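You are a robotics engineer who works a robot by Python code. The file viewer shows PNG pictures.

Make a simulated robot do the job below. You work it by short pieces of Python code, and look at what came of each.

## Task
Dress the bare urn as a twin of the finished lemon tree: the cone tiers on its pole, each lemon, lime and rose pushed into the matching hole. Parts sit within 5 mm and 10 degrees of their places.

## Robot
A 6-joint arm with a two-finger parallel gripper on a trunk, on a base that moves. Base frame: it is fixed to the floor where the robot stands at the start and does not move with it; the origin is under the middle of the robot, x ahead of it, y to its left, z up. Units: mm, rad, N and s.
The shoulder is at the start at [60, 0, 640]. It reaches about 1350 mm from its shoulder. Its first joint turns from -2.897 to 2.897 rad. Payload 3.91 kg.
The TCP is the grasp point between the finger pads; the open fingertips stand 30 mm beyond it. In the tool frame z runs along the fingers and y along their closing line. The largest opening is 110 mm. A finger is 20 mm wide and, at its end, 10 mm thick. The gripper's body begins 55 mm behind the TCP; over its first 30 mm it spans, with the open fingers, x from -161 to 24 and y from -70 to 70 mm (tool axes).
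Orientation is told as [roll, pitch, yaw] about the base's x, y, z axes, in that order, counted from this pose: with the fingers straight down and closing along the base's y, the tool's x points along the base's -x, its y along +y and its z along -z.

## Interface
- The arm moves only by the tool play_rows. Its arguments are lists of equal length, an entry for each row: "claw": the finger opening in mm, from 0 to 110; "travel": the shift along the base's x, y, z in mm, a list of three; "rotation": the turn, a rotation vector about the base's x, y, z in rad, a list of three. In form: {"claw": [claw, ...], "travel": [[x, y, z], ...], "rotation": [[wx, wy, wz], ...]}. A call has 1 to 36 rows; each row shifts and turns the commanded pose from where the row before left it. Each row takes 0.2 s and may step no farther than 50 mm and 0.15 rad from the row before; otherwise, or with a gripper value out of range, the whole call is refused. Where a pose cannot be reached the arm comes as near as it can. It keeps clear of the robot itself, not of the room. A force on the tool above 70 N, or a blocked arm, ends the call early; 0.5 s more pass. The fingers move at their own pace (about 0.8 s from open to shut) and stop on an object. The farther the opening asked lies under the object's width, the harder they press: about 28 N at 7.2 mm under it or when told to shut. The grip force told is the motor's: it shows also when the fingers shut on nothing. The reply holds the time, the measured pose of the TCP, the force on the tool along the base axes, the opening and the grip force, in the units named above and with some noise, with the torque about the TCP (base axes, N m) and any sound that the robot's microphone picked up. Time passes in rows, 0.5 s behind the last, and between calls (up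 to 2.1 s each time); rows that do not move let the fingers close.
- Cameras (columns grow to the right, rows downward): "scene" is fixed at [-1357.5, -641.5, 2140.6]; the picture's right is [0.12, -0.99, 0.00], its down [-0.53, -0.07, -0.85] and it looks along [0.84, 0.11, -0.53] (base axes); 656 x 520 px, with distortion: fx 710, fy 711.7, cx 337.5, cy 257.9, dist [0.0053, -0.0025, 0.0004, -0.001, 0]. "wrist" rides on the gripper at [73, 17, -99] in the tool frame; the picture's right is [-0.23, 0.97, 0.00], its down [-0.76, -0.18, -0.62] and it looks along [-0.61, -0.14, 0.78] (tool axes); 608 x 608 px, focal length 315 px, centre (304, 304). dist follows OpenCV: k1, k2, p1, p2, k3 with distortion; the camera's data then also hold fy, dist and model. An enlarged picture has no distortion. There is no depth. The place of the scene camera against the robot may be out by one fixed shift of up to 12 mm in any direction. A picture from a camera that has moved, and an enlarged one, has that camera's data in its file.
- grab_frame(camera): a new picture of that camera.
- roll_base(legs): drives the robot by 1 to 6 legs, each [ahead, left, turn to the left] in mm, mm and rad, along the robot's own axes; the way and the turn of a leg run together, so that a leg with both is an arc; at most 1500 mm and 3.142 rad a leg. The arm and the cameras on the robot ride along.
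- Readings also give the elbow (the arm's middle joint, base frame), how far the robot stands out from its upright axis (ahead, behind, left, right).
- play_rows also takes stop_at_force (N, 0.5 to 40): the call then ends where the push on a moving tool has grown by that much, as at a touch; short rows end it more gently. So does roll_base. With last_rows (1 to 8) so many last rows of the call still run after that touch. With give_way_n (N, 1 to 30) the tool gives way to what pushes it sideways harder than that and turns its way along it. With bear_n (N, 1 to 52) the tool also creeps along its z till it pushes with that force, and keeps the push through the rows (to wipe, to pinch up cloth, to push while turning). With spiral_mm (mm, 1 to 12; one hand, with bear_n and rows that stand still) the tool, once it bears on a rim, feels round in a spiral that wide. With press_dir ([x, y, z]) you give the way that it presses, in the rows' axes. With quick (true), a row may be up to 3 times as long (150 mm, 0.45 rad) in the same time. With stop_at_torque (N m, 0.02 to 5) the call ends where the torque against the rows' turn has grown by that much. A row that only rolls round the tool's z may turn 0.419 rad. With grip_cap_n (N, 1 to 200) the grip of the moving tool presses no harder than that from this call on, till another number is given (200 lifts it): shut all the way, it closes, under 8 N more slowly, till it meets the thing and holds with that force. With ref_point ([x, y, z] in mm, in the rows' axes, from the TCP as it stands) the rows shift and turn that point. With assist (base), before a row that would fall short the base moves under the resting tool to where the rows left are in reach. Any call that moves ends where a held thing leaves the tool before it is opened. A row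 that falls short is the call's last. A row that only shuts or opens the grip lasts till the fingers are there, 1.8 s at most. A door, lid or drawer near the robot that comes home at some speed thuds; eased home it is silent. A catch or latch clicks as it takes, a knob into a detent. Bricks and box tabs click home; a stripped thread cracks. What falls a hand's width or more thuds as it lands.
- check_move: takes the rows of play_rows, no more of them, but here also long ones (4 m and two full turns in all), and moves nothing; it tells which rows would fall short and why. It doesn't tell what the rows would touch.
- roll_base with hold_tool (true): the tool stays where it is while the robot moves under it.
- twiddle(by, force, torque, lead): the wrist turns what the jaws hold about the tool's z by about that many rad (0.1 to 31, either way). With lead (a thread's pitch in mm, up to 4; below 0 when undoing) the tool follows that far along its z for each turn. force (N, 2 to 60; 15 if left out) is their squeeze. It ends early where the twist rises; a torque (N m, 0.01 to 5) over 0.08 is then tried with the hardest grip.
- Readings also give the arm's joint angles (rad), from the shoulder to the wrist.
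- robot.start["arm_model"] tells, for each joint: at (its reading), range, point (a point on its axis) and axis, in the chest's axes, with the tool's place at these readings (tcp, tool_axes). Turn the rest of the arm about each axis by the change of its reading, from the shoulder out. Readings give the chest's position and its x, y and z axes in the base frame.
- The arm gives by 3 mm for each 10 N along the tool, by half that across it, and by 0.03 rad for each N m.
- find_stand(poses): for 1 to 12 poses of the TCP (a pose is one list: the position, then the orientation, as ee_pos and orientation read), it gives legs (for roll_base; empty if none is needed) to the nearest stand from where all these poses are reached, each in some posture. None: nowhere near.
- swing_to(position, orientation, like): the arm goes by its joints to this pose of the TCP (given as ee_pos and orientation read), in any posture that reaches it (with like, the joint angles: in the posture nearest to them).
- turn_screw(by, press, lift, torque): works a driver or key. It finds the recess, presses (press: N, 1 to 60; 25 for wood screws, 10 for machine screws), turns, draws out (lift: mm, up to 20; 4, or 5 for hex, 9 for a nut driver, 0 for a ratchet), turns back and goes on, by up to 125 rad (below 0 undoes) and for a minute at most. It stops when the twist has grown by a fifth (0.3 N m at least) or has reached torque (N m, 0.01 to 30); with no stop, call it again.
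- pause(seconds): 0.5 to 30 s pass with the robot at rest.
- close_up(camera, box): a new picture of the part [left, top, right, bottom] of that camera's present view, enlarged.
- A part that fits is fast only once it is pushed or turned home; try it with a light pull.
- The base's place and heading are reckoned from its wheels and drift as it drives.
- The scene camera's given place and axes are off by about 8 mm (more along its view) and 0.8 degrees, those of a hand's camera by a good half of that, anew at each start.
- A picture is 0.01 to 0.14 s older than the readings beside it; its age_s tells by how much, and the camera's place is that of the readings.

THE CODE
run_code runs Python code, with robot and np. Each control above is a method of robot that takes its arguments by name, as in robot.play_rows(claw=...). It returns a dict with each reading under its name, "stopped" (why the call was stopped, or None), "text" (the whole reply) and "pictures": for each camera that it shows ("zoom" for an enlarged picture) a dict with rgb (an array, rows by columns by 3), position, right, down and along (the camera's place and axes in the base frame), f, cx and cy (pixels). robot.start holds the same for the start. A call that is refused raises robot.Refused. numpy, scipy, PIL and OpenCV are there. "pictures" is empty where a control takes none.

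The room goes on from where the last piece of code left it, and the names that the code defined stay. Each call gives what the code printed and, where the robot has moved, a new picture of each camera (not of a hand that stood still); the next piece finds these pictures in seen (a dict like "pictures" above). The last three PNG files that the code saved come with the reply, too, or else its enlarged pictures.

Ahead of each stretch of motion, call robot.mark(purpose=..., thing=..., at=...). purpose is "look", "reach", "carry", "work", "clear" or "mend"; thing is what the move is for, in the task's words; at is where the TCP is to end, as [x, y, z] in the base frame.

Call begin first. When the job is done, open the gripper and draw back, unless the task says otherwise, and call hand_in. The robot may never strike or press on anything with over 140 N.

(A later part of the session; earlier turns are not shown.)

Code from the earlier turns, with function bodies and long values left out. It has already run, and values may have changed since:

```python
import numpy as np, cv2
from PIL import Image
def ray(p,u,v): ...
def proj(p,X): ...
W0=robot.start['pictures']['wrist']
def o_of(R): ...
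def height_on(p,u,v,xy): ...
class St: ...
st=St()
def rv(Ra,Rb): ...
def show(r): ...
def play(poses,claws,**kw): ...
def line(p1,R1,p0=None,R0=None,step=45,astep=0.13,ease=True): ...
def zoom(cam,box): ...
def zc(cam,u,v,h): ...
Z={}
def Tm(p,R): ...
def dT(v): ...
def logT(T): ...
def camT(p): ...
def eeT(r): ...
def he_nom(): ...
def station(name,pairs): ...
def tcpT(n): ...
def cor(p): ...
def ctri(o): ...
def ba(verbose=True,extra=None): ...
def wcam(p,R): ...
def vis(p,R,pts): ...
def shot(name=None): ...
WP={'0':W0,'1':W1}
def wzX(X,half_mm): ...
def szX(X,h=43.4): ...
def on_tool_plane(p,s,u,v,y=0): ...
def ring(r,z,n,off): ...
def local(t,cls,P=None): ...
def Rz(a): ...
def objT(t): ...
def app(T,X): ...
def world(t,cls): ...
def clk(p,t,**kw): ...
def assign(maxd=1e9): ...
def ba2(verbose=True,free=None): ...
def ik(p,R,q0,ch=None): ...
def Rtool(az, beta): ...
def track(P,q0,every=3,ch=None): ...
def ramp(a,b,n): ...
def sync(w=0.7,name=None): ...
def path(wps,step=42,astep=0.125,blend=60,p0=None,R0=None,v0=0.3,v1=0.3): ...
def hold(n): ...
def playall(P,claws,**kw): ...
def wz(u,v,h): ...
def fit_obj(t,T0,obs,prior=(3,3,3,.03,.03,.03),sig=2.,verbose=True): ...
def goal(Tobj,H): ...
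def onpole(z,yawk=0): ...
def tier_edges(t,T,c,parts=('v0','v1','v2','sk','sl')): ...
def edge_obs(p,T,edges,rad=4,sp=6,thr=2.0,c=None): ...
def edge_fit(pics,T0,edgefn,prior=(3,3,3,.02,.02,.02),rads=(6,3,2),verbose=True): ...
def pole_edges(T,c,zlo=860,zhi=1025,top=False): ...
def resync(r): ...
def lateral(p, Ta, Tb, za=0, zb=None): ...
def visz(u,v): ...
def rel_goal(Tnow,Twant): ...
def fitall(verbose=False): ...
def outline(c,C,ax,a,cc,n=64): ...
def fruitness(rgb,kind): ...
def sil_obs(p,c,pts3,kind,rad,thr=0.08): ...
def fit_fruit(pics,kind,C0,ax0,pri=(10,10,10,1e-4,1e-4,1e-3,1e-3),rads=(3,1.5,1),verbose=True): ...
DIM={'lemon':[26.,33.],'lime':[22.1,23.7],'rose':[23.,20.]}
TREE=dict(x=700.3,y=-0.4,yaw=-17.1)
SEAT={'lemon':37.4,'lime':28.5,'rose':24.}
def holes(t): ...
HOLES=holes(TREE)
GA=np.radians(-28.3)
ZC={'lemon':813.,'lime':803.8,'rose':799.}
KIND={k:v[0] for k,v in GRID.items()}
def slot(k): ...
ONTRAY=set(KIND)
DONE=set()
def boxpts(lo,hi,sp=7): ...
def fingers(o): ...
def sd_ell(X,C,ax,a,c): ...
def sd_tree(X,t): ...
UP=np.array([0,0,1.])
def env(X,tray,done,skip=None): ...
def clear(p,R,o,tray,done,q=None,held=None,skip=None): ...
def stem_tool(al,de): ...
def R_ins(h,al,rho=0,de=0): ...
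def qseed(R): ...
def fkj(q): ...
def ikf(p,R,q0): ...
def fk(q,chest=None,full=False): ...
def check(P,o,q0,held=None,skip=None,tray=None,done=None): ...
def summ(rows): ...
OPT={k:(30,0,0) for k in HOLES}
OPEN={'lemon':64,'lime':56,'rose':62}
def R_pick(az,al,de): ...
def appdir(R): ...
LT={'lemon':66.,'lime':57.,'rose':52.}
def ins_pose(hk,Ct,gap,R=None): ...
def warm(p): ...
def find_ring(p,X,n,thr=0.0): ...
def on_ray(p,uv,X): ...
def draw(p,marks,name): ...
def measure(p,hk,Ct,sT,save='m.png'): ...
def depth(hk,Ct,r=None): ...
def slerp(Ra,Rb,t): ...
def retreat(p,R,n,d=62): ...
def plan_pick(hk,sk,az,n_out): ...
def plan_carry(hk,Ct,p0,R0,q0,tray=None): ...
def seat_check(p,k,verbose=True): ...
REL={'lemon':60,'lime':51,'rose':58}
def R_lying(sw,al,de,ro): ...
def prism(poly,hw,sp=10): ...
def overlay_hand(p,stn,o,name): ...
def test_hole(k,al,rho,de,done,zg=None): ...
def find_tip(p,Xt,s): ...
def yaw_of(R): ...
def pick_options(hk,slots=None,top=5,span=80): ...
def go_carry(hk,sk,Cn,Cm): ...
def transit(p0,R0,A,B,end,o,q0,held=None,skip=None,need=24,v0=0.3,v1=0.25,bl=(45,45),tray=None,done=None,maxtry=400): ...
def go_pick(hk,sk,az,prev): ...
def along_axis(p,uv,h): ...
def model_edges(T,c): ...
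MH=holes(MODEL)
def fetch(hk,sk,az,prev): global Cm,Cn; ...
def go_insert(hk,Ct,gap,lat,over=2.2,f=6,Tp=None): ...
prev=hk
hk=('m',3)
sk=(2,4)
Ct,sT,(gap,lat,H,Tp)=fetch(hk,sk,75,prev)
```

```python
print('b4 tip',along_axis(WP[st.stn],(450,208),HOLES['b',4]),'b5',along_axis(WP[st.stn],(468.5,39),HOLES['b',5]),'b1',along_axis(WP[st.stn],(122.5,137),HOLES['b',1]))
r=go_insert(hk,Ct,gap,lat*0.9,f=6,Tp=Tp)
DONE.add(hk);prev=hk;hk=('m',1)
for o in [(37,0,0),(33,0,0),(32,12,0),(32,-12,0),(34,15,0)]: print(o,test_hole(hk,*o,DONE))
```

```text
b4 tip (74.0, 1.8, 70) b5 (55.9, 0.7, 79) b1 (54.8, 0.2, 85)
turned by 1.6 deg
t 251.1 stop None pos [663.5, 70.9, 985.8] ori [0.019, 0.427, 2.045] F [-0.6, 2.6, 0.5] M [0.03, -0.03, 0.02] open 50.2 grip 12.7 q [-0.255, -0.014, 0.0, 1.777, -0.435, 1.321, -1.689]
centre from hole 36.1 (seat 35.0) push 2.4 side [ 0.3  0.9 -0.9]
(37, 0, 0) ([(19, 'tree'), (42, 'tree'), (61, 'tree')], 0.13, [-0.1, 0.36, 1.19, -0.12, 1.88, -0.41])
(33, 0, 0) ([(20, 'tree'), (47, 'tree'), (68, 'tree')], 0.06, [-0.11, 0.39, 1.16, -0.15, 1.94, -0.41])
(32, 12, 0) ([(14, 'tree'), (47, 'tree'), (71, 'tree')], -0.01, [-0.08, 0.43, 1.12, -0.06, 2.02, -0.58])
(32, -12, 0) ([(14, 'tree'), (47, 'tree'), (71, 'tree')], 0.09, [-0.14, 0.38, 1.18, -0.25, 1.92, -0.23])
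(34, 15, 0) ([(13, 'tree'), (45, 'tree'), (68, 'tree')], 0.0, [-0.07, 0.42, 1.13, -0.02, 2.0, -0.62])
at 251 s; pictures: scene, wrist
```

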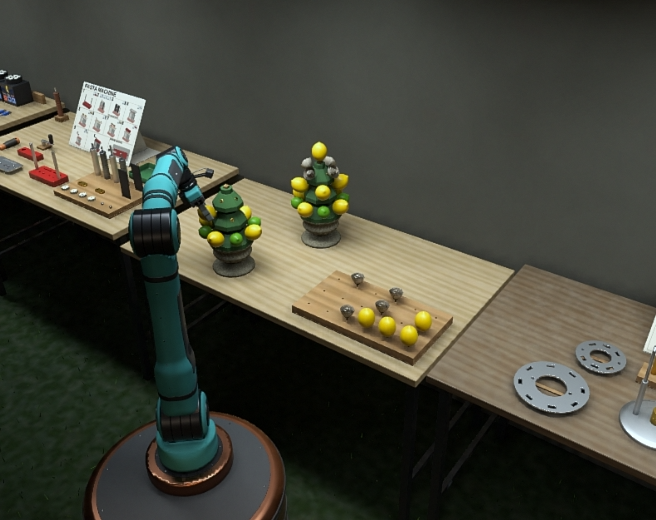

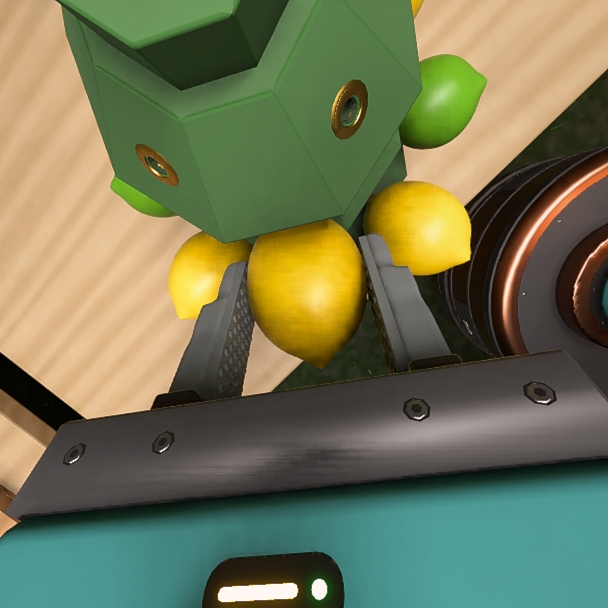

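```python
OPT[hk]=(34,-8,0);print(test_hole(hk,*OPT[hk],DONE))
O=pick_options(hk,top=5)
for x in O: print(x)
sk,az=O[0][1],O[0][2]
Ct,sT,(gap,lat,H,Tp)=fetch(hk,sk,az,prev)
```

```text
([(16, 'tree'), (45, 'tree'), (67, 'tree')], 0.11, [-0.13, 0.37, 1.19, -0.21, 1.9, -0.29])
(23.0, (0, 5), 68, {'fing': (10, 'trayfruit'), 'body': (37, 'trayfruit'), 'arm': (78, 'trayfruit'), 'joint': 0.15, 'q6': 1.65})
(23.3, (1, 5), 58, {'fing': (10, 'trayfruit'), 'body': (38, 'trayfruit'), 'arm': (80, 'trayfruit'), 'joint': 0.21, 'q6': 1.6})
(23.4, (0, 5), 58, {'fing': (12, 'trayfruit'), 'body': (44, 'trayfruit'), 'arm': (85, 'trayfruit'), 'joint': 0.22, 'q6': 1.58})
(23.8, (0, 5), 48, {'fing': (14, 'trayfruit'), 'body': (51, 'trayfruit'), 'arm': (92, 'trayfruit'), 'joint': 0.29, 'q6': 1.51})
(24.2, (0, 5), 38, {'fing': (14, 'trayfruit'), 'body': (58, 'trayfruit'), 'arm': (98, 'trayfruit'), 'joint': 0.38, 'q6': 1.44})
to tray: margin 1.1797970314603177 via [array([ 500., -200., 1030.])] {'fing': (3, 'fruit'), 'body': (36, 'trayfruit'), 'arm': (57, 'trayfruit'), 'held': (999, ''), 'joint': 0.22, 'dq': 0.1, 'q6': 1.33, 'n': 28} [3, 5, 22, 17, 17, 21, 41, 69, 103, 122, 144, 171, 202, 197, 172, 151, 135, 113, 95, 87, 81, 72, 67, 54, 28, 8, 6, 6]
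t 259.3 stop None pos [287.4, -645.8, 825.4] ori [0.005, -0.593, 1.184] F [-0.4, -0.1, 0.3] M [-0.02, 0.0, 0.02] open 64.3 grip 0.1 q [1.33, 0.361, 0.0, 1.627, 0.333, 1.648, -2.574]
slot in tool [ 1.7 -0.8 15.8]
lemon [ 289.6 -638.3  810.7] ax [0.0, -0.0, 1.0] a 26.57 c 32.65 n [36] med 0.49
seen in tool [ 1.9  1.1 16.1]
actual-commanded [-0.1  1.7  0.8] [ 1.7  4.8 -0.4]
to tree: margin 1.2232491249717619 via [array([ 720., -200., 1100.])] {'fing': (31, 'tree'), 'body': (78, 'tree'), 'arm': (108, 'tree'), 'held': (4, 'tree'), 'joint': 0.08, 'dq': 0.12, 'q6': 1.56, 'n': 27}
t 260.8 stop None pos [287.0, -645.5, 825.6] ori [-0.001, -0.592, 1.186] F [-0.9, -0.7, -1.0] M [-0.05, 0.01, -0.04] open 51.2 grip 13.5 q [1.332, 0.36, 0.0, 1.63, 0.333, 1.644, -2.578]
t 268.4 stop None pos [799.2, 53.3, 1010.0] ori [-0.125, 0.358, 0.363] F [-0.2, -0.1, -0.2] M [0.03, -0.03, 0.02] open 51.2 grip 13.3 q [-0.127, 0.356, 0.0, 1.255, -0.211, 1.843, -0.281]
actual-cmd [-0.3 -0.3  0.9]
ring [287.7 227. ] 38 rad 6.37 hole shift [-0.  -0.5  0.1] | tip [292.  314.3] tip shift (tool) [-0.3 -0.6 -0.1] | gap 9.5 lateral [-0.1 -0.6  0.5] axis err 0.1 deg
at 268 s; pictures: scene, wrist, g.png, m.png
```

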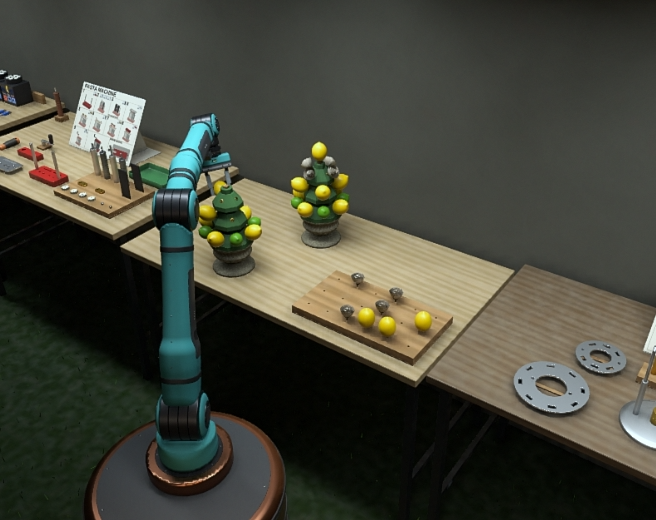

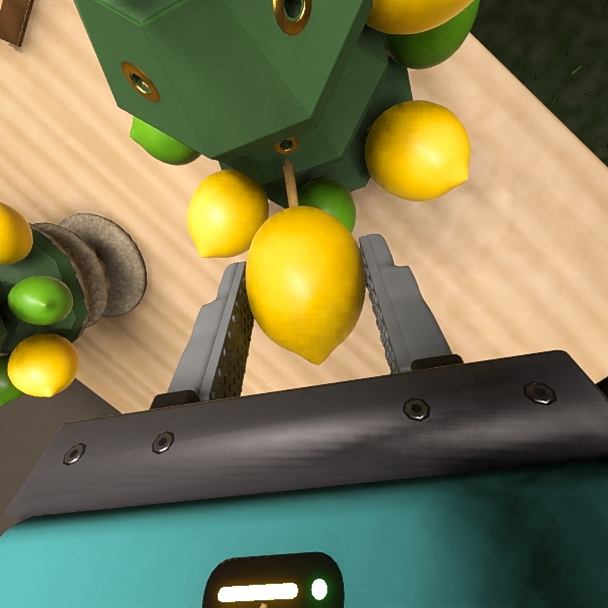

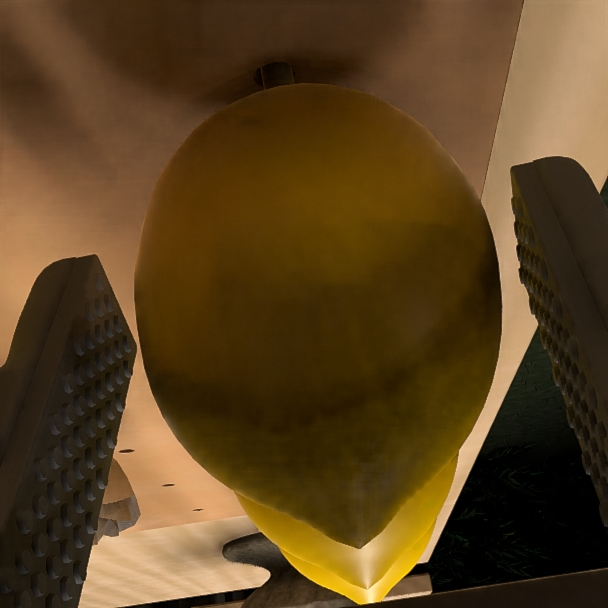

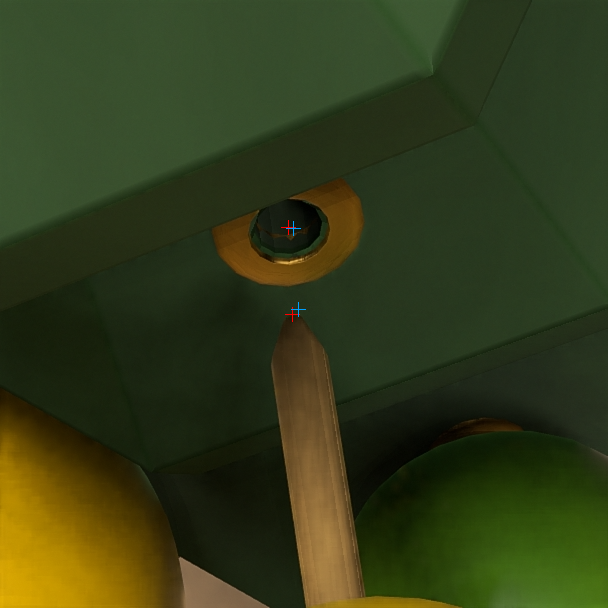

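```python
print('b0 tip',along_axis(WP[st.stn],(202,256),HOLES['b',0]))
r=go_insert(hk,Ct,gap,lat,f=6,Tp=Tp,over=2.6)
DONE.add(hk);prev=hk;hk=('m',7)
res=[]
for al in (30,33,36,39,42):
  for rho in (0,-8,-16,-24,-30):
    for de in (0,-6,-12,-18):
        t=test_hole(hk,al,rho,de,DONE)
        if t[0][0][0]>=6 and t[0][1][0]>=24 and t[0][2][0]>=35 and t[1]>0.07: res.append((abs(de),al,rho,de,t))
res.sort(key=lambda x:x[:2])
for x in res[:12]: print(x[1:])
```

```text
b0 tip (71.0, 0.8, 80)
t 271.8 stop stopped in row 14: the force on the tool changed by as much as was asked; the commanded pose now lies on the row's line, as far along as the tool got pos [772.6, 39.2, 987.0] ori [-0.124, 0.357, 0.362] F [0.4, 0.6, 0.5] M [-0.01, -0.02, -0.01] open 50.8 grip 12.7 q [-0.115, 0.3, 0.0, 1.375, -0.213, 1.777, -0.281]
centre from hole 36.8 (seat 35.0) push 0.8 side [-0.2  0.3  0. ]
actual-commanded [-1.1 -0.1  0.4] [-1.7  1.5  0.5]
(33, -16, -12, ([(6, 'tree'), (24, 'model'), (70, 'tree')], 0.09, [0.2, 0.33, 1.27, 0.22, 1.92, 1.33]))
(36, -16, -12, ([(6, 'tree'), (25, 'model'), (66, 'tree')], 0.11, [0.19, 0.32, 1.27, 0.17, 1.9, 1.33]))
(39, -16, -12, ([(6, 'tree'), (25, 'model'), (61, 'tree')], 0.13, [0.17, 0.31, 1.28, 0.13, 1.88, 1.33]))
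(42, -16, -12, ([(6, 'tree'), (26, 'model'), (56, 'tree')], 0.15, [0.16, 0.3, 1.29, 0.09, 1.85, 1.33]))
(30, -8, -18, ([(6, 'tree'), (28, 'model'), (74, 'tree')], 0.13, [0.23, 0.31, 1.29, 0.29, 1.88, 1.31]))
(33, -8, -18, ([(6, 'tree'), (32, 'model'), (69, 'tree')], 0.16, [0.22, 0.3, 1.3, 0.25, 1.85, 1.32]))
(36, -8, -18, ([(6, 'tree'), (32, 'model'), (64, 'tree')], 0.18, [0.2, 0.29, 1.31, 0.21, 1.82, 1.32]))
(39, -8, -18, ([(6, 'tree'), (32, 'model'), (59, 'tree')], 0.21, [0.19, 0.27, 1.32, 0.17, 1.8, 1.32]))
(42, 0, -18, ([(9, 'tree'), (27, 'model'), (53, 'tree')], 0.32, [0.19, 0.23, 1.37, 0.18, 1.68, 1.21]))
(42, -8, -18, ([(6, 'tree'), (32, 'tree'), (54, 'tree')], 0.24, [0.17, 0.26, 1.33, 0.13, 1.77, 1.33]))
at 272 s; pictures: scene, wrist
```

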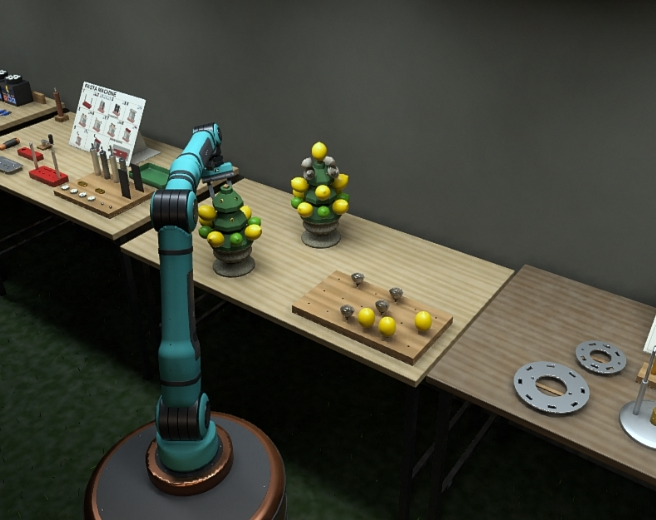

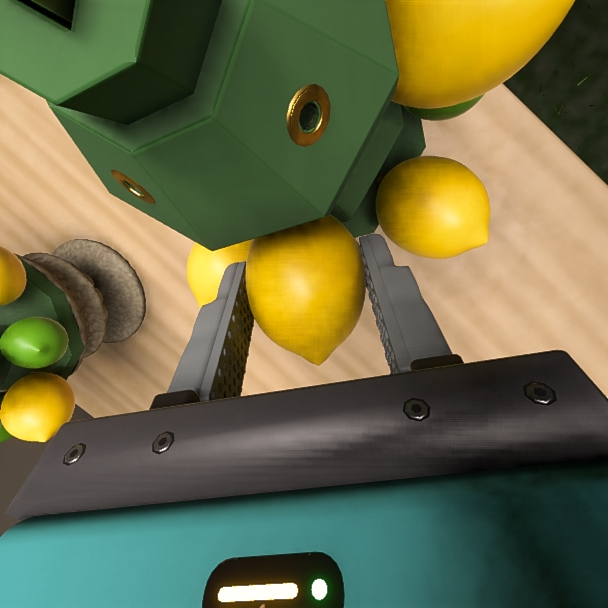

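```python
OPT[hk]=(33,-12,-16);print(test_hole(hk,*OPT[hk],DONE))
O=pick_options(hk,top=5)
for x in O: print(x)
sk,az=O[0][1],O[0][2]
Ct,sT,(gap,lat,H,Tp)=fetch(hk,sk,az,prev)
```

```text
([(5, 'tree'), (31, 'model'), (69, 'tree')], 0.12, [0.21, 0.31, 1.28, 0.23, 1.89, 1.34])
(21.2, (0, 3), -52, {'fing': (10, 'trayfruit'), 'body': (47, 'trayfruit'), 'arm': (83, 'trayfruit'), 'joint': 0.35, 'q6': 0.48})
(21.6, (0, 3), -62, {'fing': (15, 'trayfruit'), 'body': (45, 'trayfruit'), 'arm': (77, 'trayfruit'), 'joint': 0.34, 'q6': 0.46})
(22.0, (0, 3), -72, {'fing': (18, 'tray'), 'body': (44, 'trayfruit'), 'arm': (72, 'trayfruit'), 'joint': 0.35, 'q6': 0.5})
(22.8, (1, 5), -22, {'fing': (18, 'tray'), 'body': (35, 'trayfruit'), 'arm': (63, 'trayfruit'), 'joint': 0.7, 'q6': 0.8})
(22.9, (1, 5), -12, {'fing': (18, 'tray'), 'body': (32, 'trayfruit'), 'arm': (71, 'trayfruit'), 'joint': 0.73, 'q6': 0.91})
to tray: margin 3.0 via [array([ 720., -200., 1100.])] {'fing': (3, 'fruit'), 'body': (38, 'trayfruit'), 'arm': (57, 'trayfruit'), 'held': (999, ''), 'joint': 0.1, 'dq': 0.11, 'q6': 0.48, 'n': 25} [3, 7, 28, 29, 27, 26, 44, 68, 94, 122, 135, 150, 167, 188, 197, 178, 148, 124, 96, 72, 54, 27, 7, 5, 5]
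t 278.6 stop None pos [355.8, -501.1, 823.5] ori [0.177, -0.547, -1.238] F [-0.3, -0.6, 1.0] M [-0.01, 0.01, 0.01] open 65.0 grip 0.0 q [1.07, -0.119, 0.0, 2.22, 0.194, 0.482, -0.028]
slot in tool [ 0.5  2.1 14.8]
lemon [ 361.2 -505.8  809.8] ax [-0.0, -0.0, 1.0] a 26.78 c 32.60 n [36] med 0.50
seen in tool [ 2.3  1.2 14.9]
actual-commanded [-1.3 -1.8 -1.1] [ 4.5  2.1 -1.4]
to tree: margin 20 via [] {'fing': (30, 'trayfruit'), 'body': (30, 'model'), 'arm': (98, 'model'), 'held': (4, 'tree'), 'joint': 0.12, 'dq': 0.14, 'q6': 0.6, 'n': 19}
t 280.1 stop None pos [357.5, -500.3, 823.3] ori [0.175, -0.548, -1.236] F [-0.6, 1.1, 0.8] M [0.07, -0.03, 0.02] open 48.5 grip 12.4 q [1.066, -0.12, 0.0, 2.22, 0.187, 0.48, -0.021]
t 285.5 stop None pos [752.7, -97.8, 1008.7] ori [-0.276, 0.305, -1.554] F [0.2, -0.2, -1.9] M [0.03, -0.02, 0.01] open 48.5 grip 12.3 q [0.206, 0.288, 0.0, 1.36, 0.229, 1.829, 1.326]
actual-cmd [-0.8  0.4 -0. ]
ring [273.2 238.6] 48 rad 6.51 hole shift [-0.8 -0.2  0.3] | tip [304.5 317.8] tip shift (tool) [-0.7  0.5 -0.1] | gap 8.9 lateral [ 0.4 -0.2 -0.6] axis err 0.2 deg
at 286 s; pictures: scene, wrist, g.png, m.png
```

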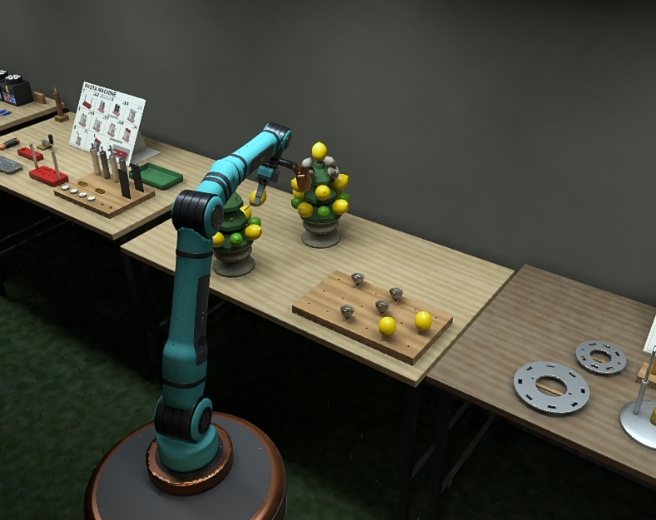

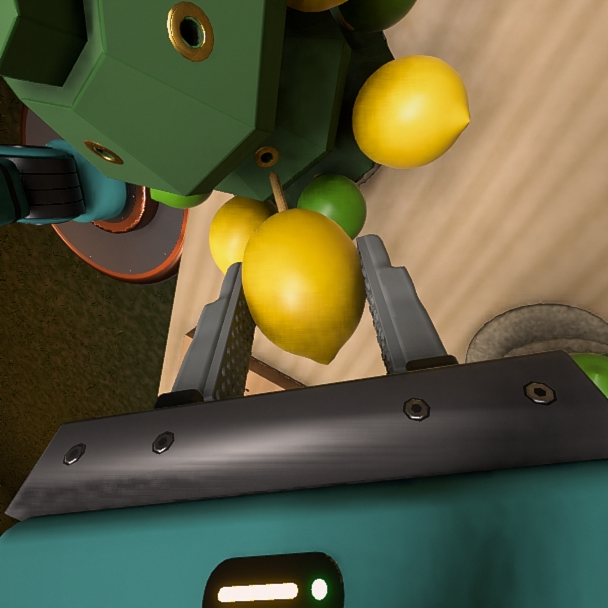

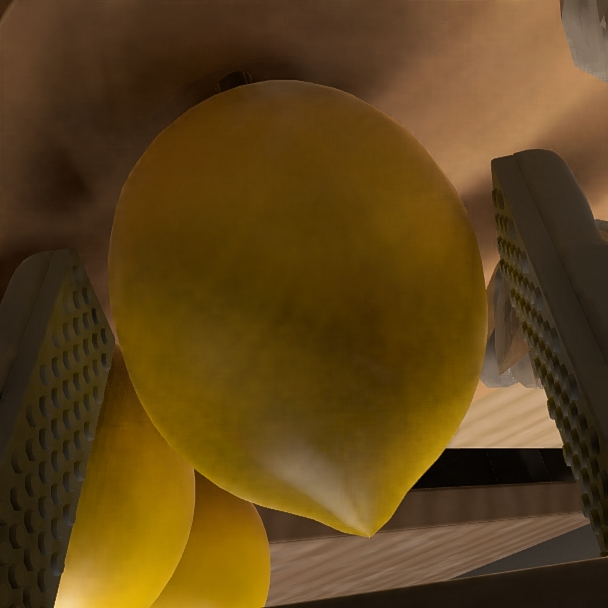

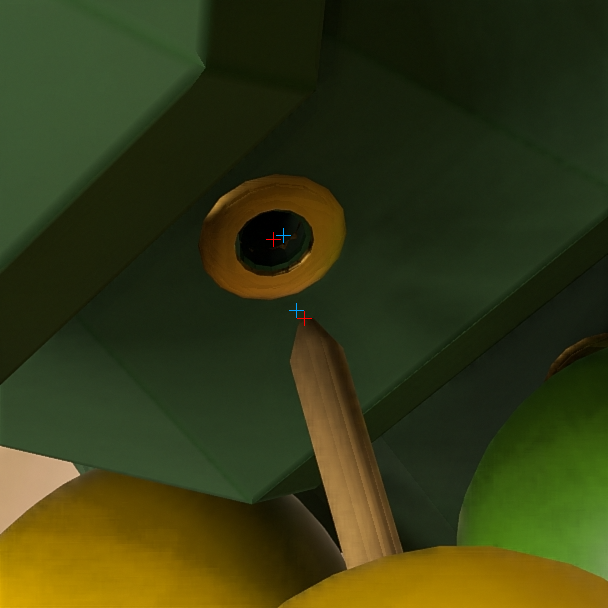

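```python
print('b0 tip',along_axis(WP[st.stn],(470,121),HOLES['b',0]))
r=go_insert(hk,Ct,gap,lat,f=6,Tp=Tp,over=2.2)
DONE.add(hk);prev=hk;hk=('m',5)
print(test_hole(hk,*OPT[hk],DONE))
O=pick_options(hk,top=5)
for x in O: print(x)
```

```text
b0 tip (72.6, 0.4, 60)
t 288.7 stop None pos [739.0, -70.6, 986.6] ori [-0.276, 0.305, -1.554] F [2.1, -3.1, 2.0] M [0.02, 0.04, 0.04] open 48.5 grip 12.1 q [0.173, 0.253, 0.0, 1.447, 0.237, 1.772, 1.347]
centre from hole 36.0 (seat 35.0) push 4.2 side [ 0.5 -0.1 -0.4]
([(20, 'tree'), (49, 'tree'), (73, 'tree')], 0.62, [0.21, -0.21, 1.88, 0.3, 1.15, 2.36])
(17.7, (0, 4), -122, {'fing': (24, 'tray'), 'body': (40, 'trayfruit'), 'arm': (85, 'trayfruit'), 'joint': 0.54, 'q6': 0.93})
(17.9, (0, 4), -112, {'fing': (24, 'tray'), 'body': (39, 'trayfruit'), 'arm': (86, 'trayfruit'), 'joint': 0.51, 'q6': 0.83})
(18.1, (0, 4), -132, {'fing': (24, 'tray'), 'body': (48, 'trayfruit'), 'arm': (80, 'trayfruit'), 'joint': 0.58, 'q6': 1.03})
(18.3, (0, 4), -102, {'fing': (24, 'tray'), 'body': (39, 'trayfruit'), 'arm': (88, 'trayfruit'), 'joint': 0.48, 'q6': 0.74})
(18.5, (0, 4), -142, {'fing': (24, 'tray'), 'body': (49, 'trayfruit'), 'arm': (76, 'trayfruit'), 'joint': 0.61, 'q6': 1.12})
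at 289 s; pictures: scene, wrist
```

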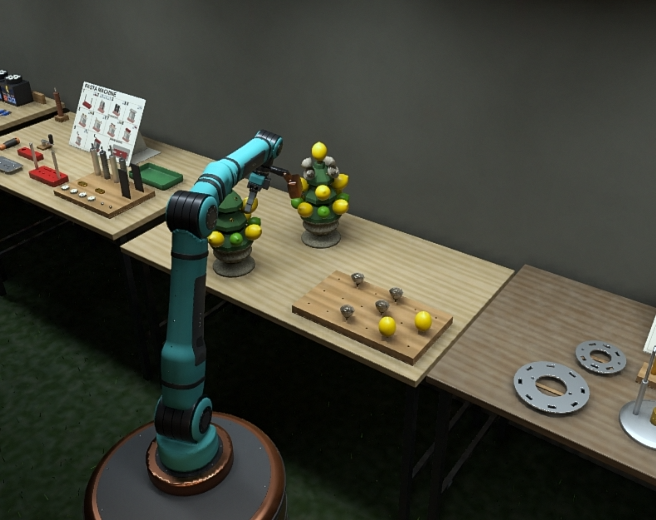

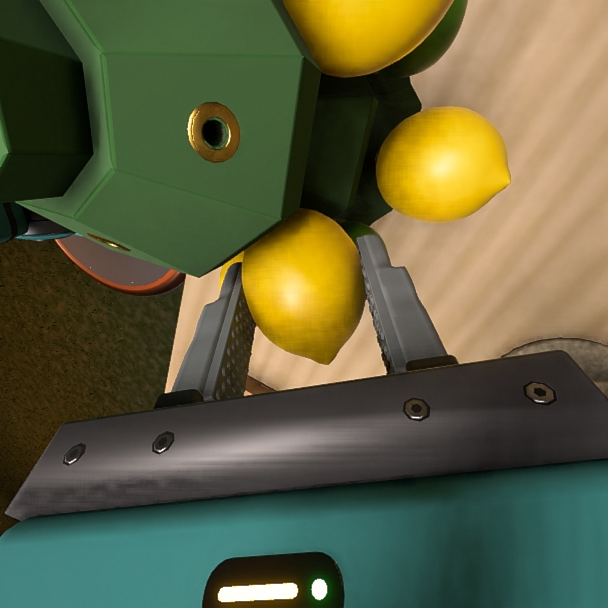

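```python
sk,az=(0,4),-122
Ct,sT,(gap,lat,H,Tp)=fetch(hk,sk,az,prev)
```

```text
to tray: margin 2.0 via [] {'fing': (2, 'fruit'), 'body': (35, 'model'), 'arm': (57, 'trayfruit'), 'held': (999, ''), 'joint': 0.12, 'dq': 0.08, 'q6': 0.93, 'n': 22} [2, 5, 24, 36, 55, 86, 112, 136, 166, 182, 158, 141, 132, 121, 105, 99, 87, 61, 28, 8, 6, 6]
t 295.1 stop None pos [330.8, -565.6, 825.6] ori [0.0, -0.524, -2.126] F [-0.6, -0.2, -0.8] M [-0.02, -0.01, -0.02] open 63.8 grip 0.0 q [0.974, 0.047, 0.0, 2.03, -0.607, 0.929, 1.491]
slot in tool [-0.3  0.8 17. ]
lemon [ 326.3 -571.2  810.6] ax [-0.0, 0.0, 1.0] a 26.82 c 32.55 n [42] med 0.53
seen in tool [ 0.9 -0.6 16.7]
actual-commanded [-0.4  1.1  0.7] [0.6 0.2 2.7]
to tree: margin 42.0 via [] {'fing': (42, 'tree'), 'body': (90, 'tree'), 'arm': (113, 'tree'), 'held': (4, 'tree'), 'joint': 0.61, 'dq': 0.09, 'q6': 1.02, 'n': 19}
t 296.1 stop None pos [331.7, -566.2, 825.3] ori [-0.003, -0.524, -2.126] F [0.7, -0.3, 1.2] M [-0.04, -0.02, 0.0] open 51.6 grip 12.1 q [0.974, 0.051, 0.0, 2.026, -0.606, 0.932, 1.489]
t 301.5 stop None pos [600.8, -54.7, 1009.1] ori [0.001, 0.433, -2.656] F [0.6, 0.4, -0.5] M [0.01, 0.0, -0.02] open 51.0 grip 13.0 q [0.201, -0.208, 0.0, 1.922, 0.302, 1.1, 2.363]
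actual-cmd [ 0.4 -1.7 -0.4]
ring [286.6 240.6] 48 rad 6.33 hole shift [-0.6  0.6  0. ] | tip [328.5 315. ] tip shift (tool) [0.1 0.1 0. ] | gap 8.8 lateral [ 0.9 -2.5 -0.5] axis err 0.2 deg
at 302 s; pictures: scene, wrist, g.png, m.png
```

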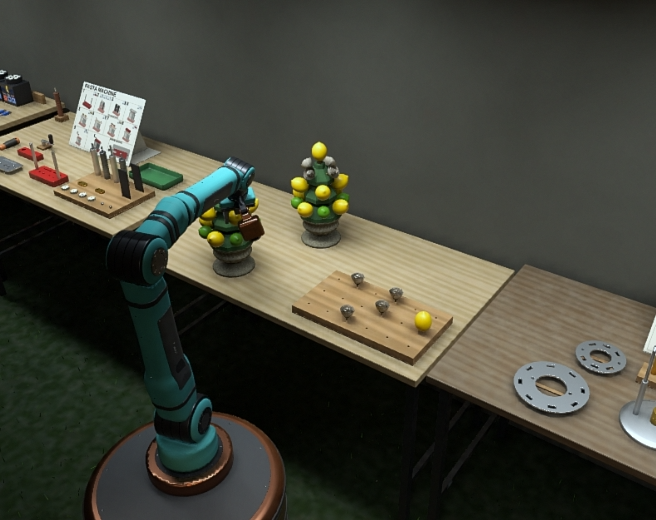

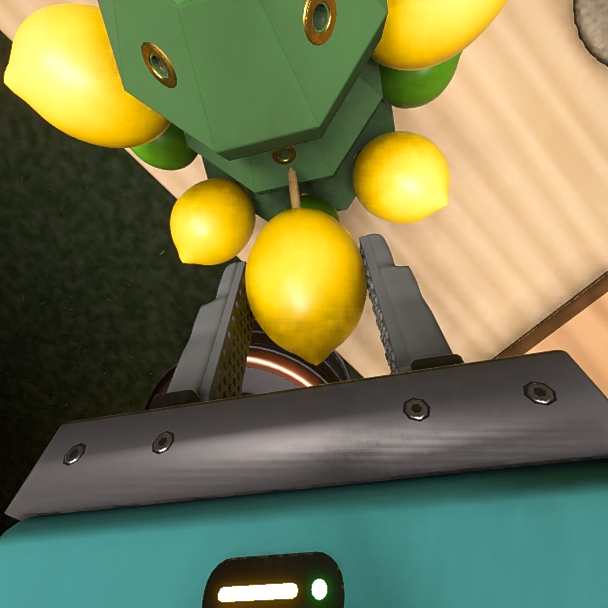

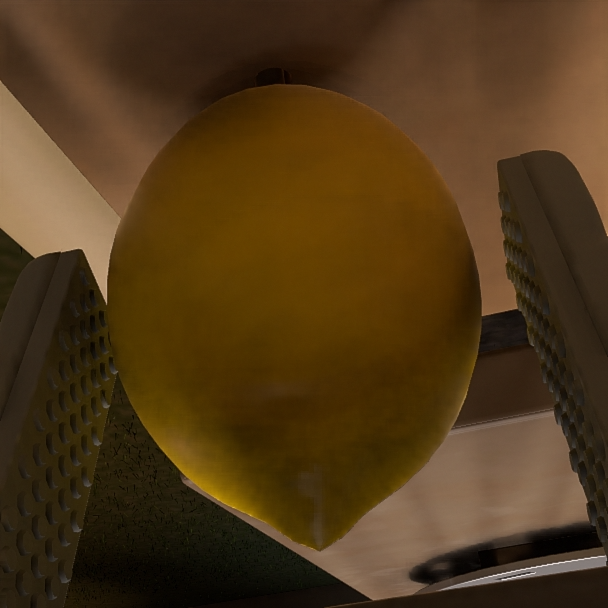

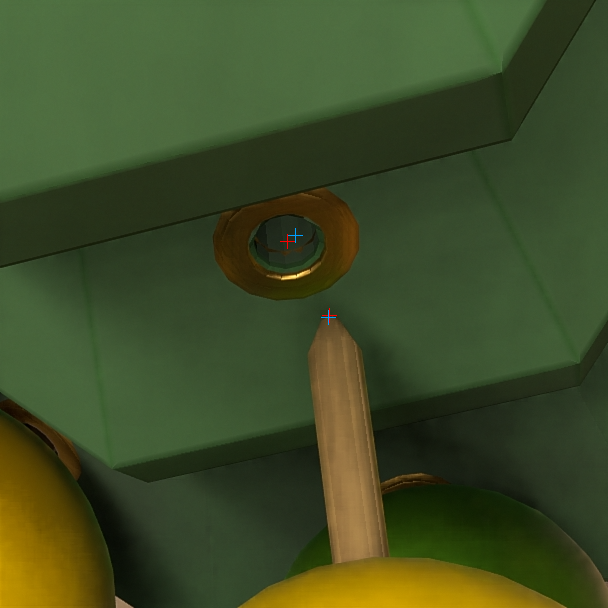

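```python
print('m3 tip',along_axis(WP[st.stn],(4,80),HOLES['m',3]),'b6',along_axis(WP[st.stn],(446,207),HOLES['b',6]),'b4',along_axis(WP[st.stn],(181,261),HOLES['b',4]))
r=go_insert(hk,Ct,gap,lat*0.95,f=6,Tp=Tp,over=2.2)
DONE.add(hk);prev=hk
TREE.update(x=699.8,y=-0.1);HOLES=holes(TREE)
Z['s_roses']=zc('scene',371,297,43.4)
p=Z['s_roses'];im=np.ascontiguousarray(p['rgb'].copy());c=cor(p)
for k in [(0,2),(1,3),(2,1),(2,3)]:
    xy=slot(k)[:2];print(k,proj(c,np.r_[xy,770]))
big=cv2.resize(im[120:420,100:520],None,fx=2.5,fy=2.5,interpolation=cv2.INTER_CUBIC);Image.fromarray(big).save('r.png')
```

```text
m3 tip (71.9, 0.3, 84) b6 (73.7, 3.1, 69) b4 (73.3, 0.3, 76)
t 305.2 stop stopped in row 15: the force on the tool changed by as much as was asked; the commanded pose now lies on the row's line, as far along as the tool got pos [628.6, -36.1, 988.1] ori [0.001, 0.433, -2.656] F [-0.3, -0.7, 0.0] M [0.02, 0.02, 0.0] open 51.0 grip 13.8 q [0.154, -0.164, 0.0, 1.923, 0.293, 1.045, 2.398]
centre from hole 36.2 (seat 35.0) push 0.5 side [ 0.1 -0.5 -0.3]
actual-commanded [-0.8 -0.4 -0.4] [1.8 1.  0.3]
(0, 2) [182.7 397.1]
(1, 3) [390.1 366.3]
(2, 1) [245.3 197.3]
(2, 3) [473.8 288.4]
at 305 s; pictures: scene, wrist, r.png
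```

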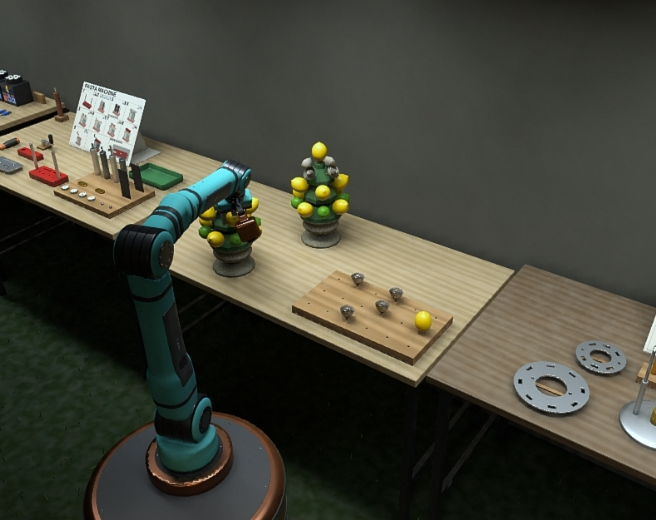

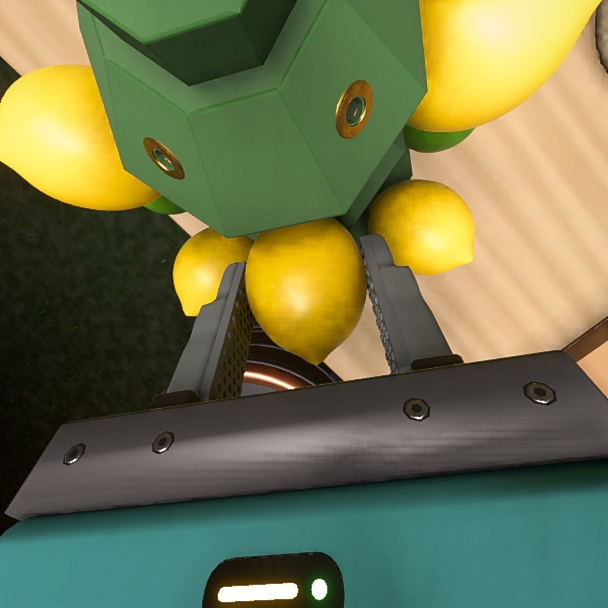

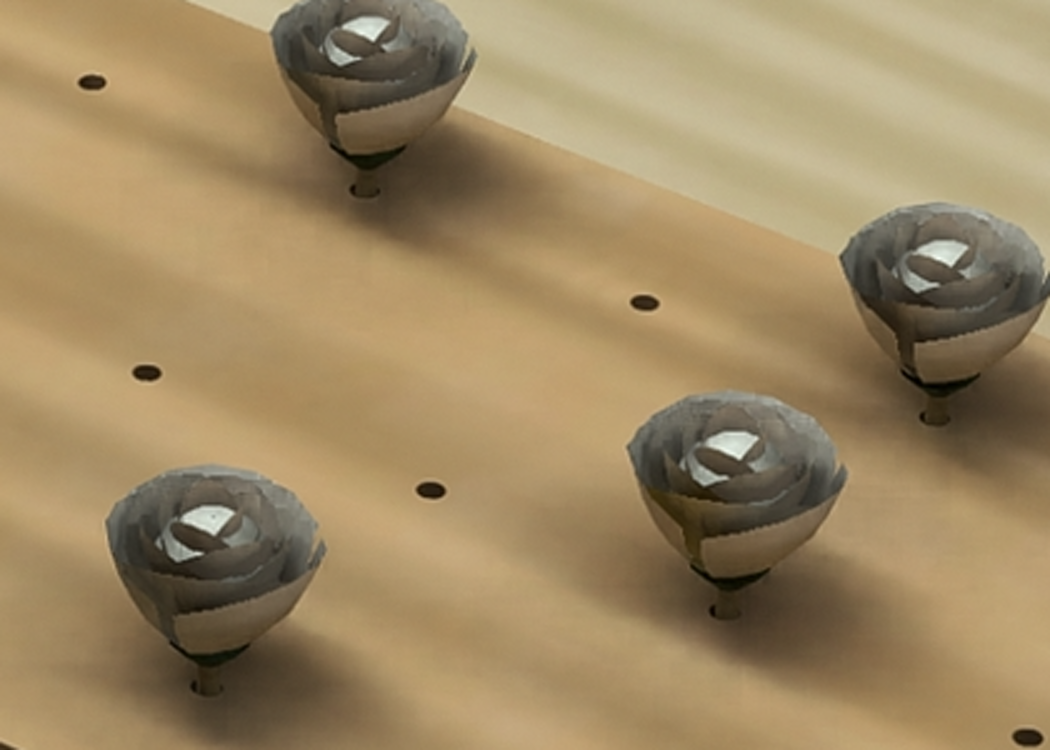

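```python
def rectify(p,C,n,e1,half=30,N=300):
    # view of the plane through C with normal n; e1 points up in the result
    n=np.array(n,float);e1=np.array(e1,float);e1=e1-n*(e1@n);e1/=np.linalg.norm(e1);e2=np.cross(e1,n)
    g=np.linspace(-half,half,N);X=C+g[None,:,None]*e2-g[:,None,None]*e1;uv=proj(cor(p),X.reshape(-1,3)).reshape(N,N,2).astype(np.float32)
    im=cv2.remap(p['rgb'],uv[...,0],uv[...,1],cv2.INTER_CUBIC).astype(float);return np.clip(im*200/max(60,np.percentile(im[60:240,60:240],97)),0,255).astype(np.uint8)
Z['s_mr']=zc('scene',320,165,43.4)
tiles=[]
def mrose(p,k): h=MH['s',k];return rectify(p,h['p']+h['n']*35,h['n'],UP)
def trose(p,k): return rectify(p,np.r_[slot(k)[:2],811],UP,[-np.cos(GA),-np.sin(GA),0])
row1=[mrose(Z['s_mr'],4),mrose(Z['s_mr'],6),mrose(Z['w_fL'],4),mrose(Z['w12_model'],4)]
row2=[trose(Z['s_roses'],(0,2)),trose(Z['s_roses'],(1,3)),trose(Z['rose_a'],(1,3)),trose(W0,(0,2))]
Image.fromarray(np.vstack([np.hstack(row1),np.hstack(row2)])).save('r.png')
Image.fromarray(cv2.resize(Z['s_mr']['rgb'][150:370,190:470],None,fx=3.5,fy=3.5,interpolation=cv2.INTER_CUBIC)).save('r2.png')
```

```text
at 305 s; pictures: r.png, r2.png
```

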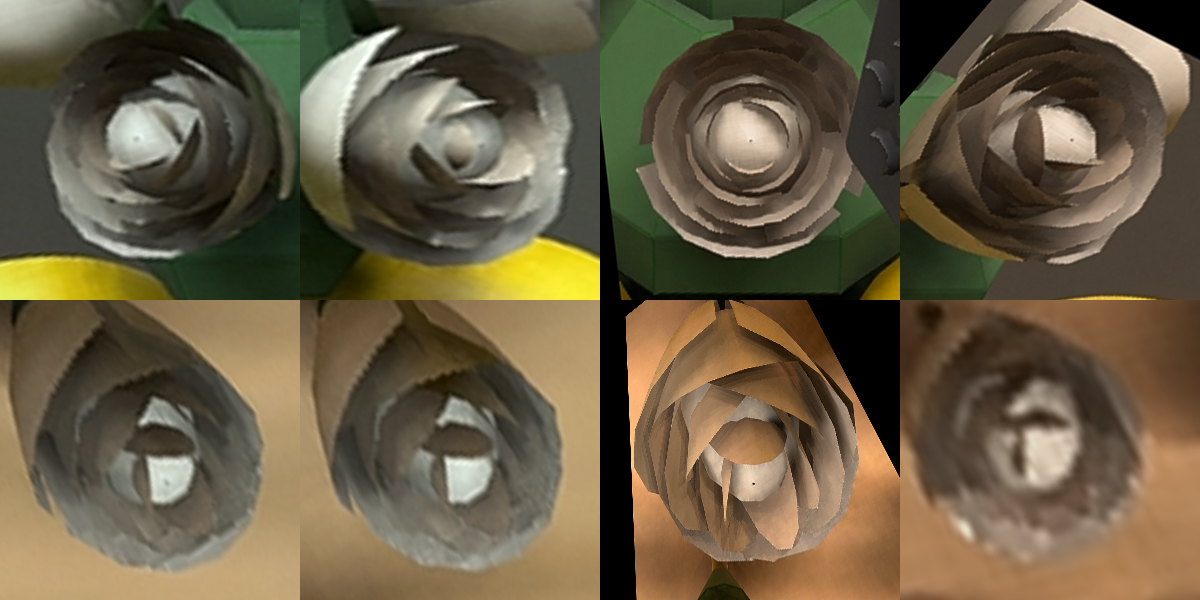

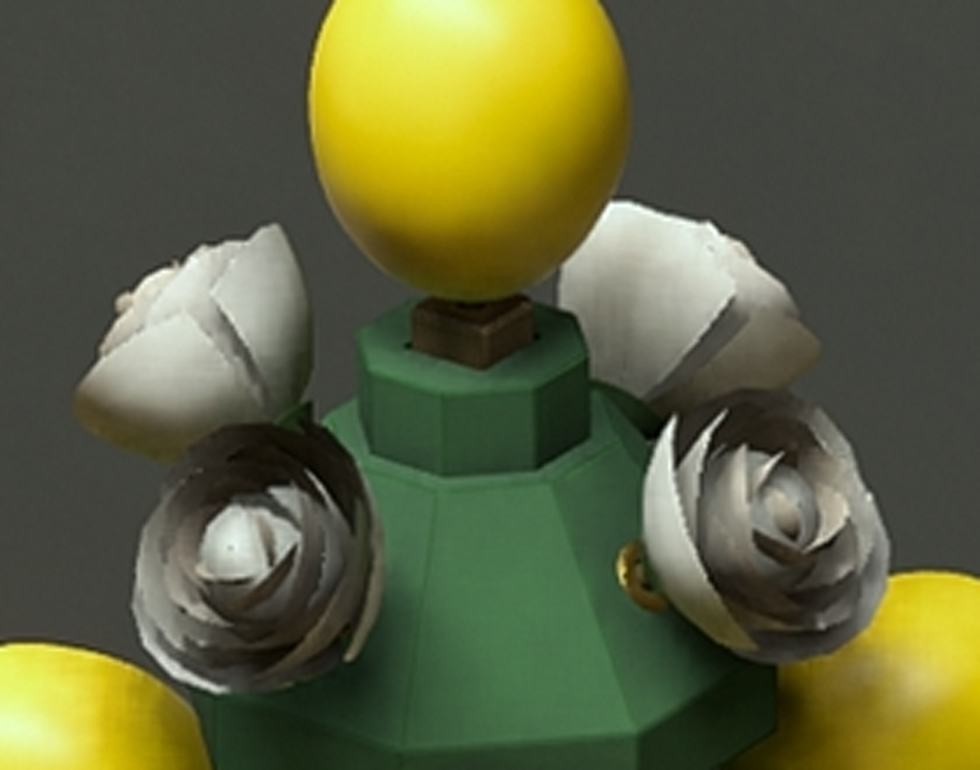

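```python
def bowl_hit(p,uv,base,n,ref):
    o,d=ray(cor(p),*uv);t=np.arange(-60,60,0.1)+(base-o)@d;X=o+t[:,None]*d-base;hh=X@n;rad=X-hh[:,None]*n;rr=np.linalg.norm(rad,axis=1)
    ins=(hh>0)&(hh<33)&(rr<np.interp(hh,[0,5,10,20,28,33],[7,12,15.5,20.5,23,23.5]))
    if not ins.any(): return None
    i=np.argmax(ins);e1=ref-n*(ref@n);e1/=np.linalg.norm(e1);e2=np.cross(n,e1);return round(float(hh[i]),1),round(float(np.degrees(np.arctan2(rad[i]@e2,rad[i]@e1))%360))
def tb(k): return np.r_[slot(k)[:2],780.]
X1=np.array([1.,0,0])
print('tray gap (world azimuth)',bowl_hit(Z['s_roses'],(100+168/2.5,120+622/2.5),tb((0,2)),UP,X1),bowl_hit(Z['s_roses'],(100+695/2.5,120+548/2.5),tb((1,3)),UP,X1),bowl_hit(Z['s_roses'],(100+905/2.5,120+352/2.5),tb((2,3)),UP,X1),bowl_hit(Z['s_roses'],(100+330/2.5,120+125/2.5),tb((2,1)),UP,X1))
print('rose_a gap',bowl_hit(Z['rose_a'],(378,165),tb((1,3)),UP,X1),'w21_t gap',bowl_hit(Z['w21_t'],(250,265),tb((0,2)),UP,X1))
for k,uv in {2:(255.1,247.7),0:(391.4,248.6)}.items():
    h=MH['s',k];print('model',k,bowl_hit(Z['s_mr'],uv,h['p']+h['n']*4,h['n'],-UP))
tiles=[]
for p,k in [(Z['w_model'],2),(Z['w12_model'],4),(Z['w13_model'],4),(Z['w3_fL'],2)]:
    h=MH['s',k];uv=proj(cor(p),h['p']+h['n']*22);u,v=np.clip(uv.astype(int),75,533);tiles.append(cv2.resize(p['rgb'][v-75:v+75,u-75:u+75],None,fx=2,fy=2,interpolation=cv2.INTER_CUBIC));print(k,uv,u,v)
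Image.fromarray(np.hstack(tiles)).save('r.png')
```

```text
tray gap (world azimuth) (24.1, 164) (22.9, 164) (22.6, 162) (22.3, 164)
rose_a gap (23.9, 162) w21_t gap (15.7, 62)
model 2 (18.3, 152)
model 0 (16.9, 235)
2 [381.9 415.9] 381 415
4 [525.4 517.3] 525 517
4 [623.4 522.1] 533 522
2 [341.6 696.9] 341 533
at 305 s; pictures: r.png
```

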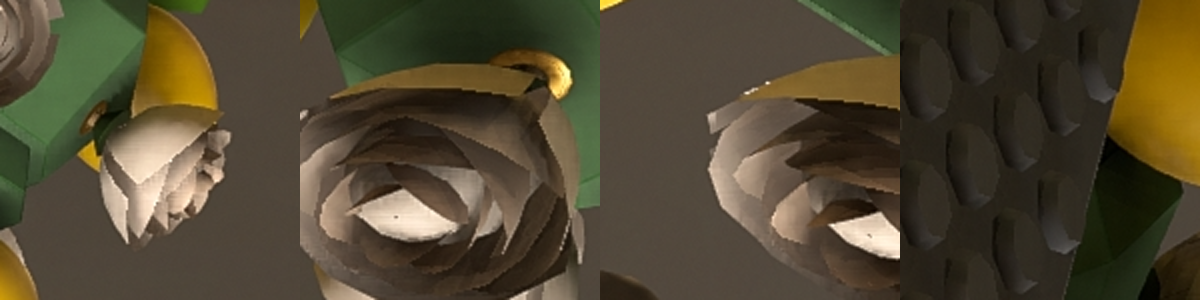

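```python
ZC['rose']=804.;SEAT['rose']=28.;LT['rose']=59.;OPEN['rose']=58;REL['rose']=54;DIM['rose']=[23.,18.];SEAT['lemon']=35.5;ZG=15.
RAZ={6:-168,0:-77,2:12,4:102}
D=set(DONE)
for k in (6,0,2,4):
    for o in ([(30,0,0)] if k else [(40,0,0),(43,0,0),(46,0,0)]): print(k,o,test_hole(('s',k),*o,D))
    D.add(('s',k));al=OPT['s',k][0]
    for s_ in [j for j in ONTRAY if KIND[j]=='rose']:
        R=R_pick(RAZ[k],al,0);p=slot(s_)-R[:,2]*ZG;q0=qseed(R);q0[0]=-np.arctan2(p[1],p[0]-60);q0[6]=np.clip(-np.radians(RAZ[k])-q0[0],-2.9,2.9)
        s=summ(check([(p,R),(p+appdir(R)*30,R),(p+[0,0,130],R)],58,q0,skip=s_)[0]);print('    ',s_,{a:s[a] for a in('fing','body','arm','joint','q6')})
```

```text
6 (30, 0, 0) ([(14, 'tree'), (72, 'tree'), (97, 'tree')], 0.42, [0.31, 0.03, 1.53, 0.44, 1.58, 1.57])
     (2, 1) {'fing': (16, 'tray'), 'body': (83, 'tray'), 'arm': (104, 'model'), 'joint': 0.28, 'q6': 1.52}
     (0, 2) {'fing': (16, 'tray'), 'body': (41, 'trayfruit'), 'arm': (100, 'trayfruit'), 'joint': 0.4, 'q6': 1.39}
     (1, 3) {'fing': (16, 'tray'), 'body': (29, 'trayfruit'), 'arm': (63, 'trayfruit'), 'joint': 0.39, 'q6': 1.41}
     (2, 3) {'fing': (16, 'tray'), 'body': (57, 'trayfruit'), 'arm': (97, 'trayfruit'), 'joint': 0.33, 'q6': 1.48}
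0 (40, 0, 0) ([(13, 'tree'), (65, 'tree'), (90, 'tree')], 0.05, [0.06, 0.35, 1.09, 0.07, 1.96, 0.26])
0 (43, 0, 0) ([(13, 'tree'), (62, 'tree'), (87, 'tree')], 0.11, [0.05, 0.33, 1.12, 0.05, 1.9, 0.26])
0 (46, 0, 0) ([(13, 'tree'), (59, 'tree'), (84, 'tree')], 0.16, [0.05, 0.3, 1.15, 0.04, 1.84, 0.26])
     (2, 1) {'fing': (16, 'tray'), 'body': (48, 'tray'), 'arm': (89, 'tray'), 'joint': 0.5, 'q6': 0.63}
     (0, 2) {'fing': (16, 'tray'), 'body': (59, 'tray'), 'arm': (91, 'tray'), 'joint': 0.23, 'q6': 0.49}
     (1, 3) {'fing': (16, 'tray'), 'body': (15, 'trayfruit'), 'arm': (37, 'trayfruit'), 'joint': 0.41, 'q6': 0.43}
     (2, 3) {'fing': (12, 'trayfruit'), 'body': (16, 'trayfruit'), 'arm': (56, 'trayfruit'), 'joint': 0.55, 'q6': 0.47}
2 (30, 0, 0) ([(14, 'tree'), (72, 'tree'), (97, 'tree')], 0.16, [-0.26, 0.22, 1.3, -0.38, 1.84, -1.08])
     (2, 1) {'fing': (16, 'tray'), 'body': (41, 'trayfruit'), 'arm': (92, 'trayfruit'), 'joint': 0.64, 'q6': 0.89}
     (0, 2) {'fing': (16, 'tray'), 'body': (68, 'trayfruit'), 'arm': (108, 'tray'), 'joint': 0.42, 'q6': 0.99}
     (1, 3) {'fing': (16, 'tray'), 'body': (48, 'trayfruit'), 'arm': (84, 'trayfruit'), 'joint': 0.63, 'q6': 1.02}
     (2, 3) {'fing': (16, 'tray'), 'body': (29, 'trayfruit'), 'arm': (63, 'trayfruit'), 'joint': 0.77, 'q6': 1.02}
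4 (30, 0, 0) ([(14, 'tree'), (72, 'tree'), (97, 'tree')], 0.3, [-0.12, -0.22, 1.78, -0.18, 1.19, -2.69])
     (2, 1) {'fing': (16, 'tray'), 'body': (58, 'trayfruit'), 'arm': (90, 'trayfruit'), 'joint': 0.18, 'q6': 1.61}
     (0, 2) {'fing': (16, 'tray'), 'body': (36, 'trayfruit'), 'arm': (61, 'trayfruit'), 'joint': 0.19, 'q6': 1.57}
     (1, 3) {'fing': (16, 'tray'), 'body': (29, 'trayfruit'), 'arm': (68, 'trayfruit'), 'joint': 0.15, 'q6': 1.64}
     (2, 3) {'fing': (16, 'tray'), 'body': (77, 'trayfruit'), 'arm': (107, 'tray'), 'joint': 0.1, 'q6': 1.7}
at 305 s; pictures: none, as the robot has not moved
```

```python
hk=('s',6);sk=(2,1)
Cn,Cm=go_pick(hk,sk,RAZ[6],prev)
c=cor(Z['g']);xy=slot(sk)[:2];t=np.linspace(0,2*np.pi,24)
draw(Z['g'],[(proj(c,np.r_[xy,770]),(255,0,0)),(proj(c,np.r_[xy,815]),(255,0,0))]+[(proj(c,np.r_[xy+23*np.array([np.cos(a),np.sin(a)]),808]),(0,160,255)) for a in t],'g.png')
```

```text
to tray: margin 1.0 via [] {'fing': (1, 'fruit'), 'body': (47, 'fruit'), 'arm': (66, 'fruit'), 'held': (999, ''), 'joint': 0.34, 'dq': 0.08, 'q6': 1.06, 'n': 17} [1, 5, 26, 35, 48, 76, 100, 119, 145, 135, 108, 86, 65, 35, 8, 4, 4]
t 310.8 stop None pos [588.2, -454.5, 815.9] ori [-0.002, -0.52, -2.927] F [-0.2, 1.0, 1.0] M [-0.03, 0.0, -0.02] open 58.4 grip 0.0 q [0.604, 0.34, 0.0, 1.658, -0.368, 1.515, 2.416]
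slot in tool [ 0.9  0.2 13.1]
at 311 s; pictures: scene, wrist, g.png
```

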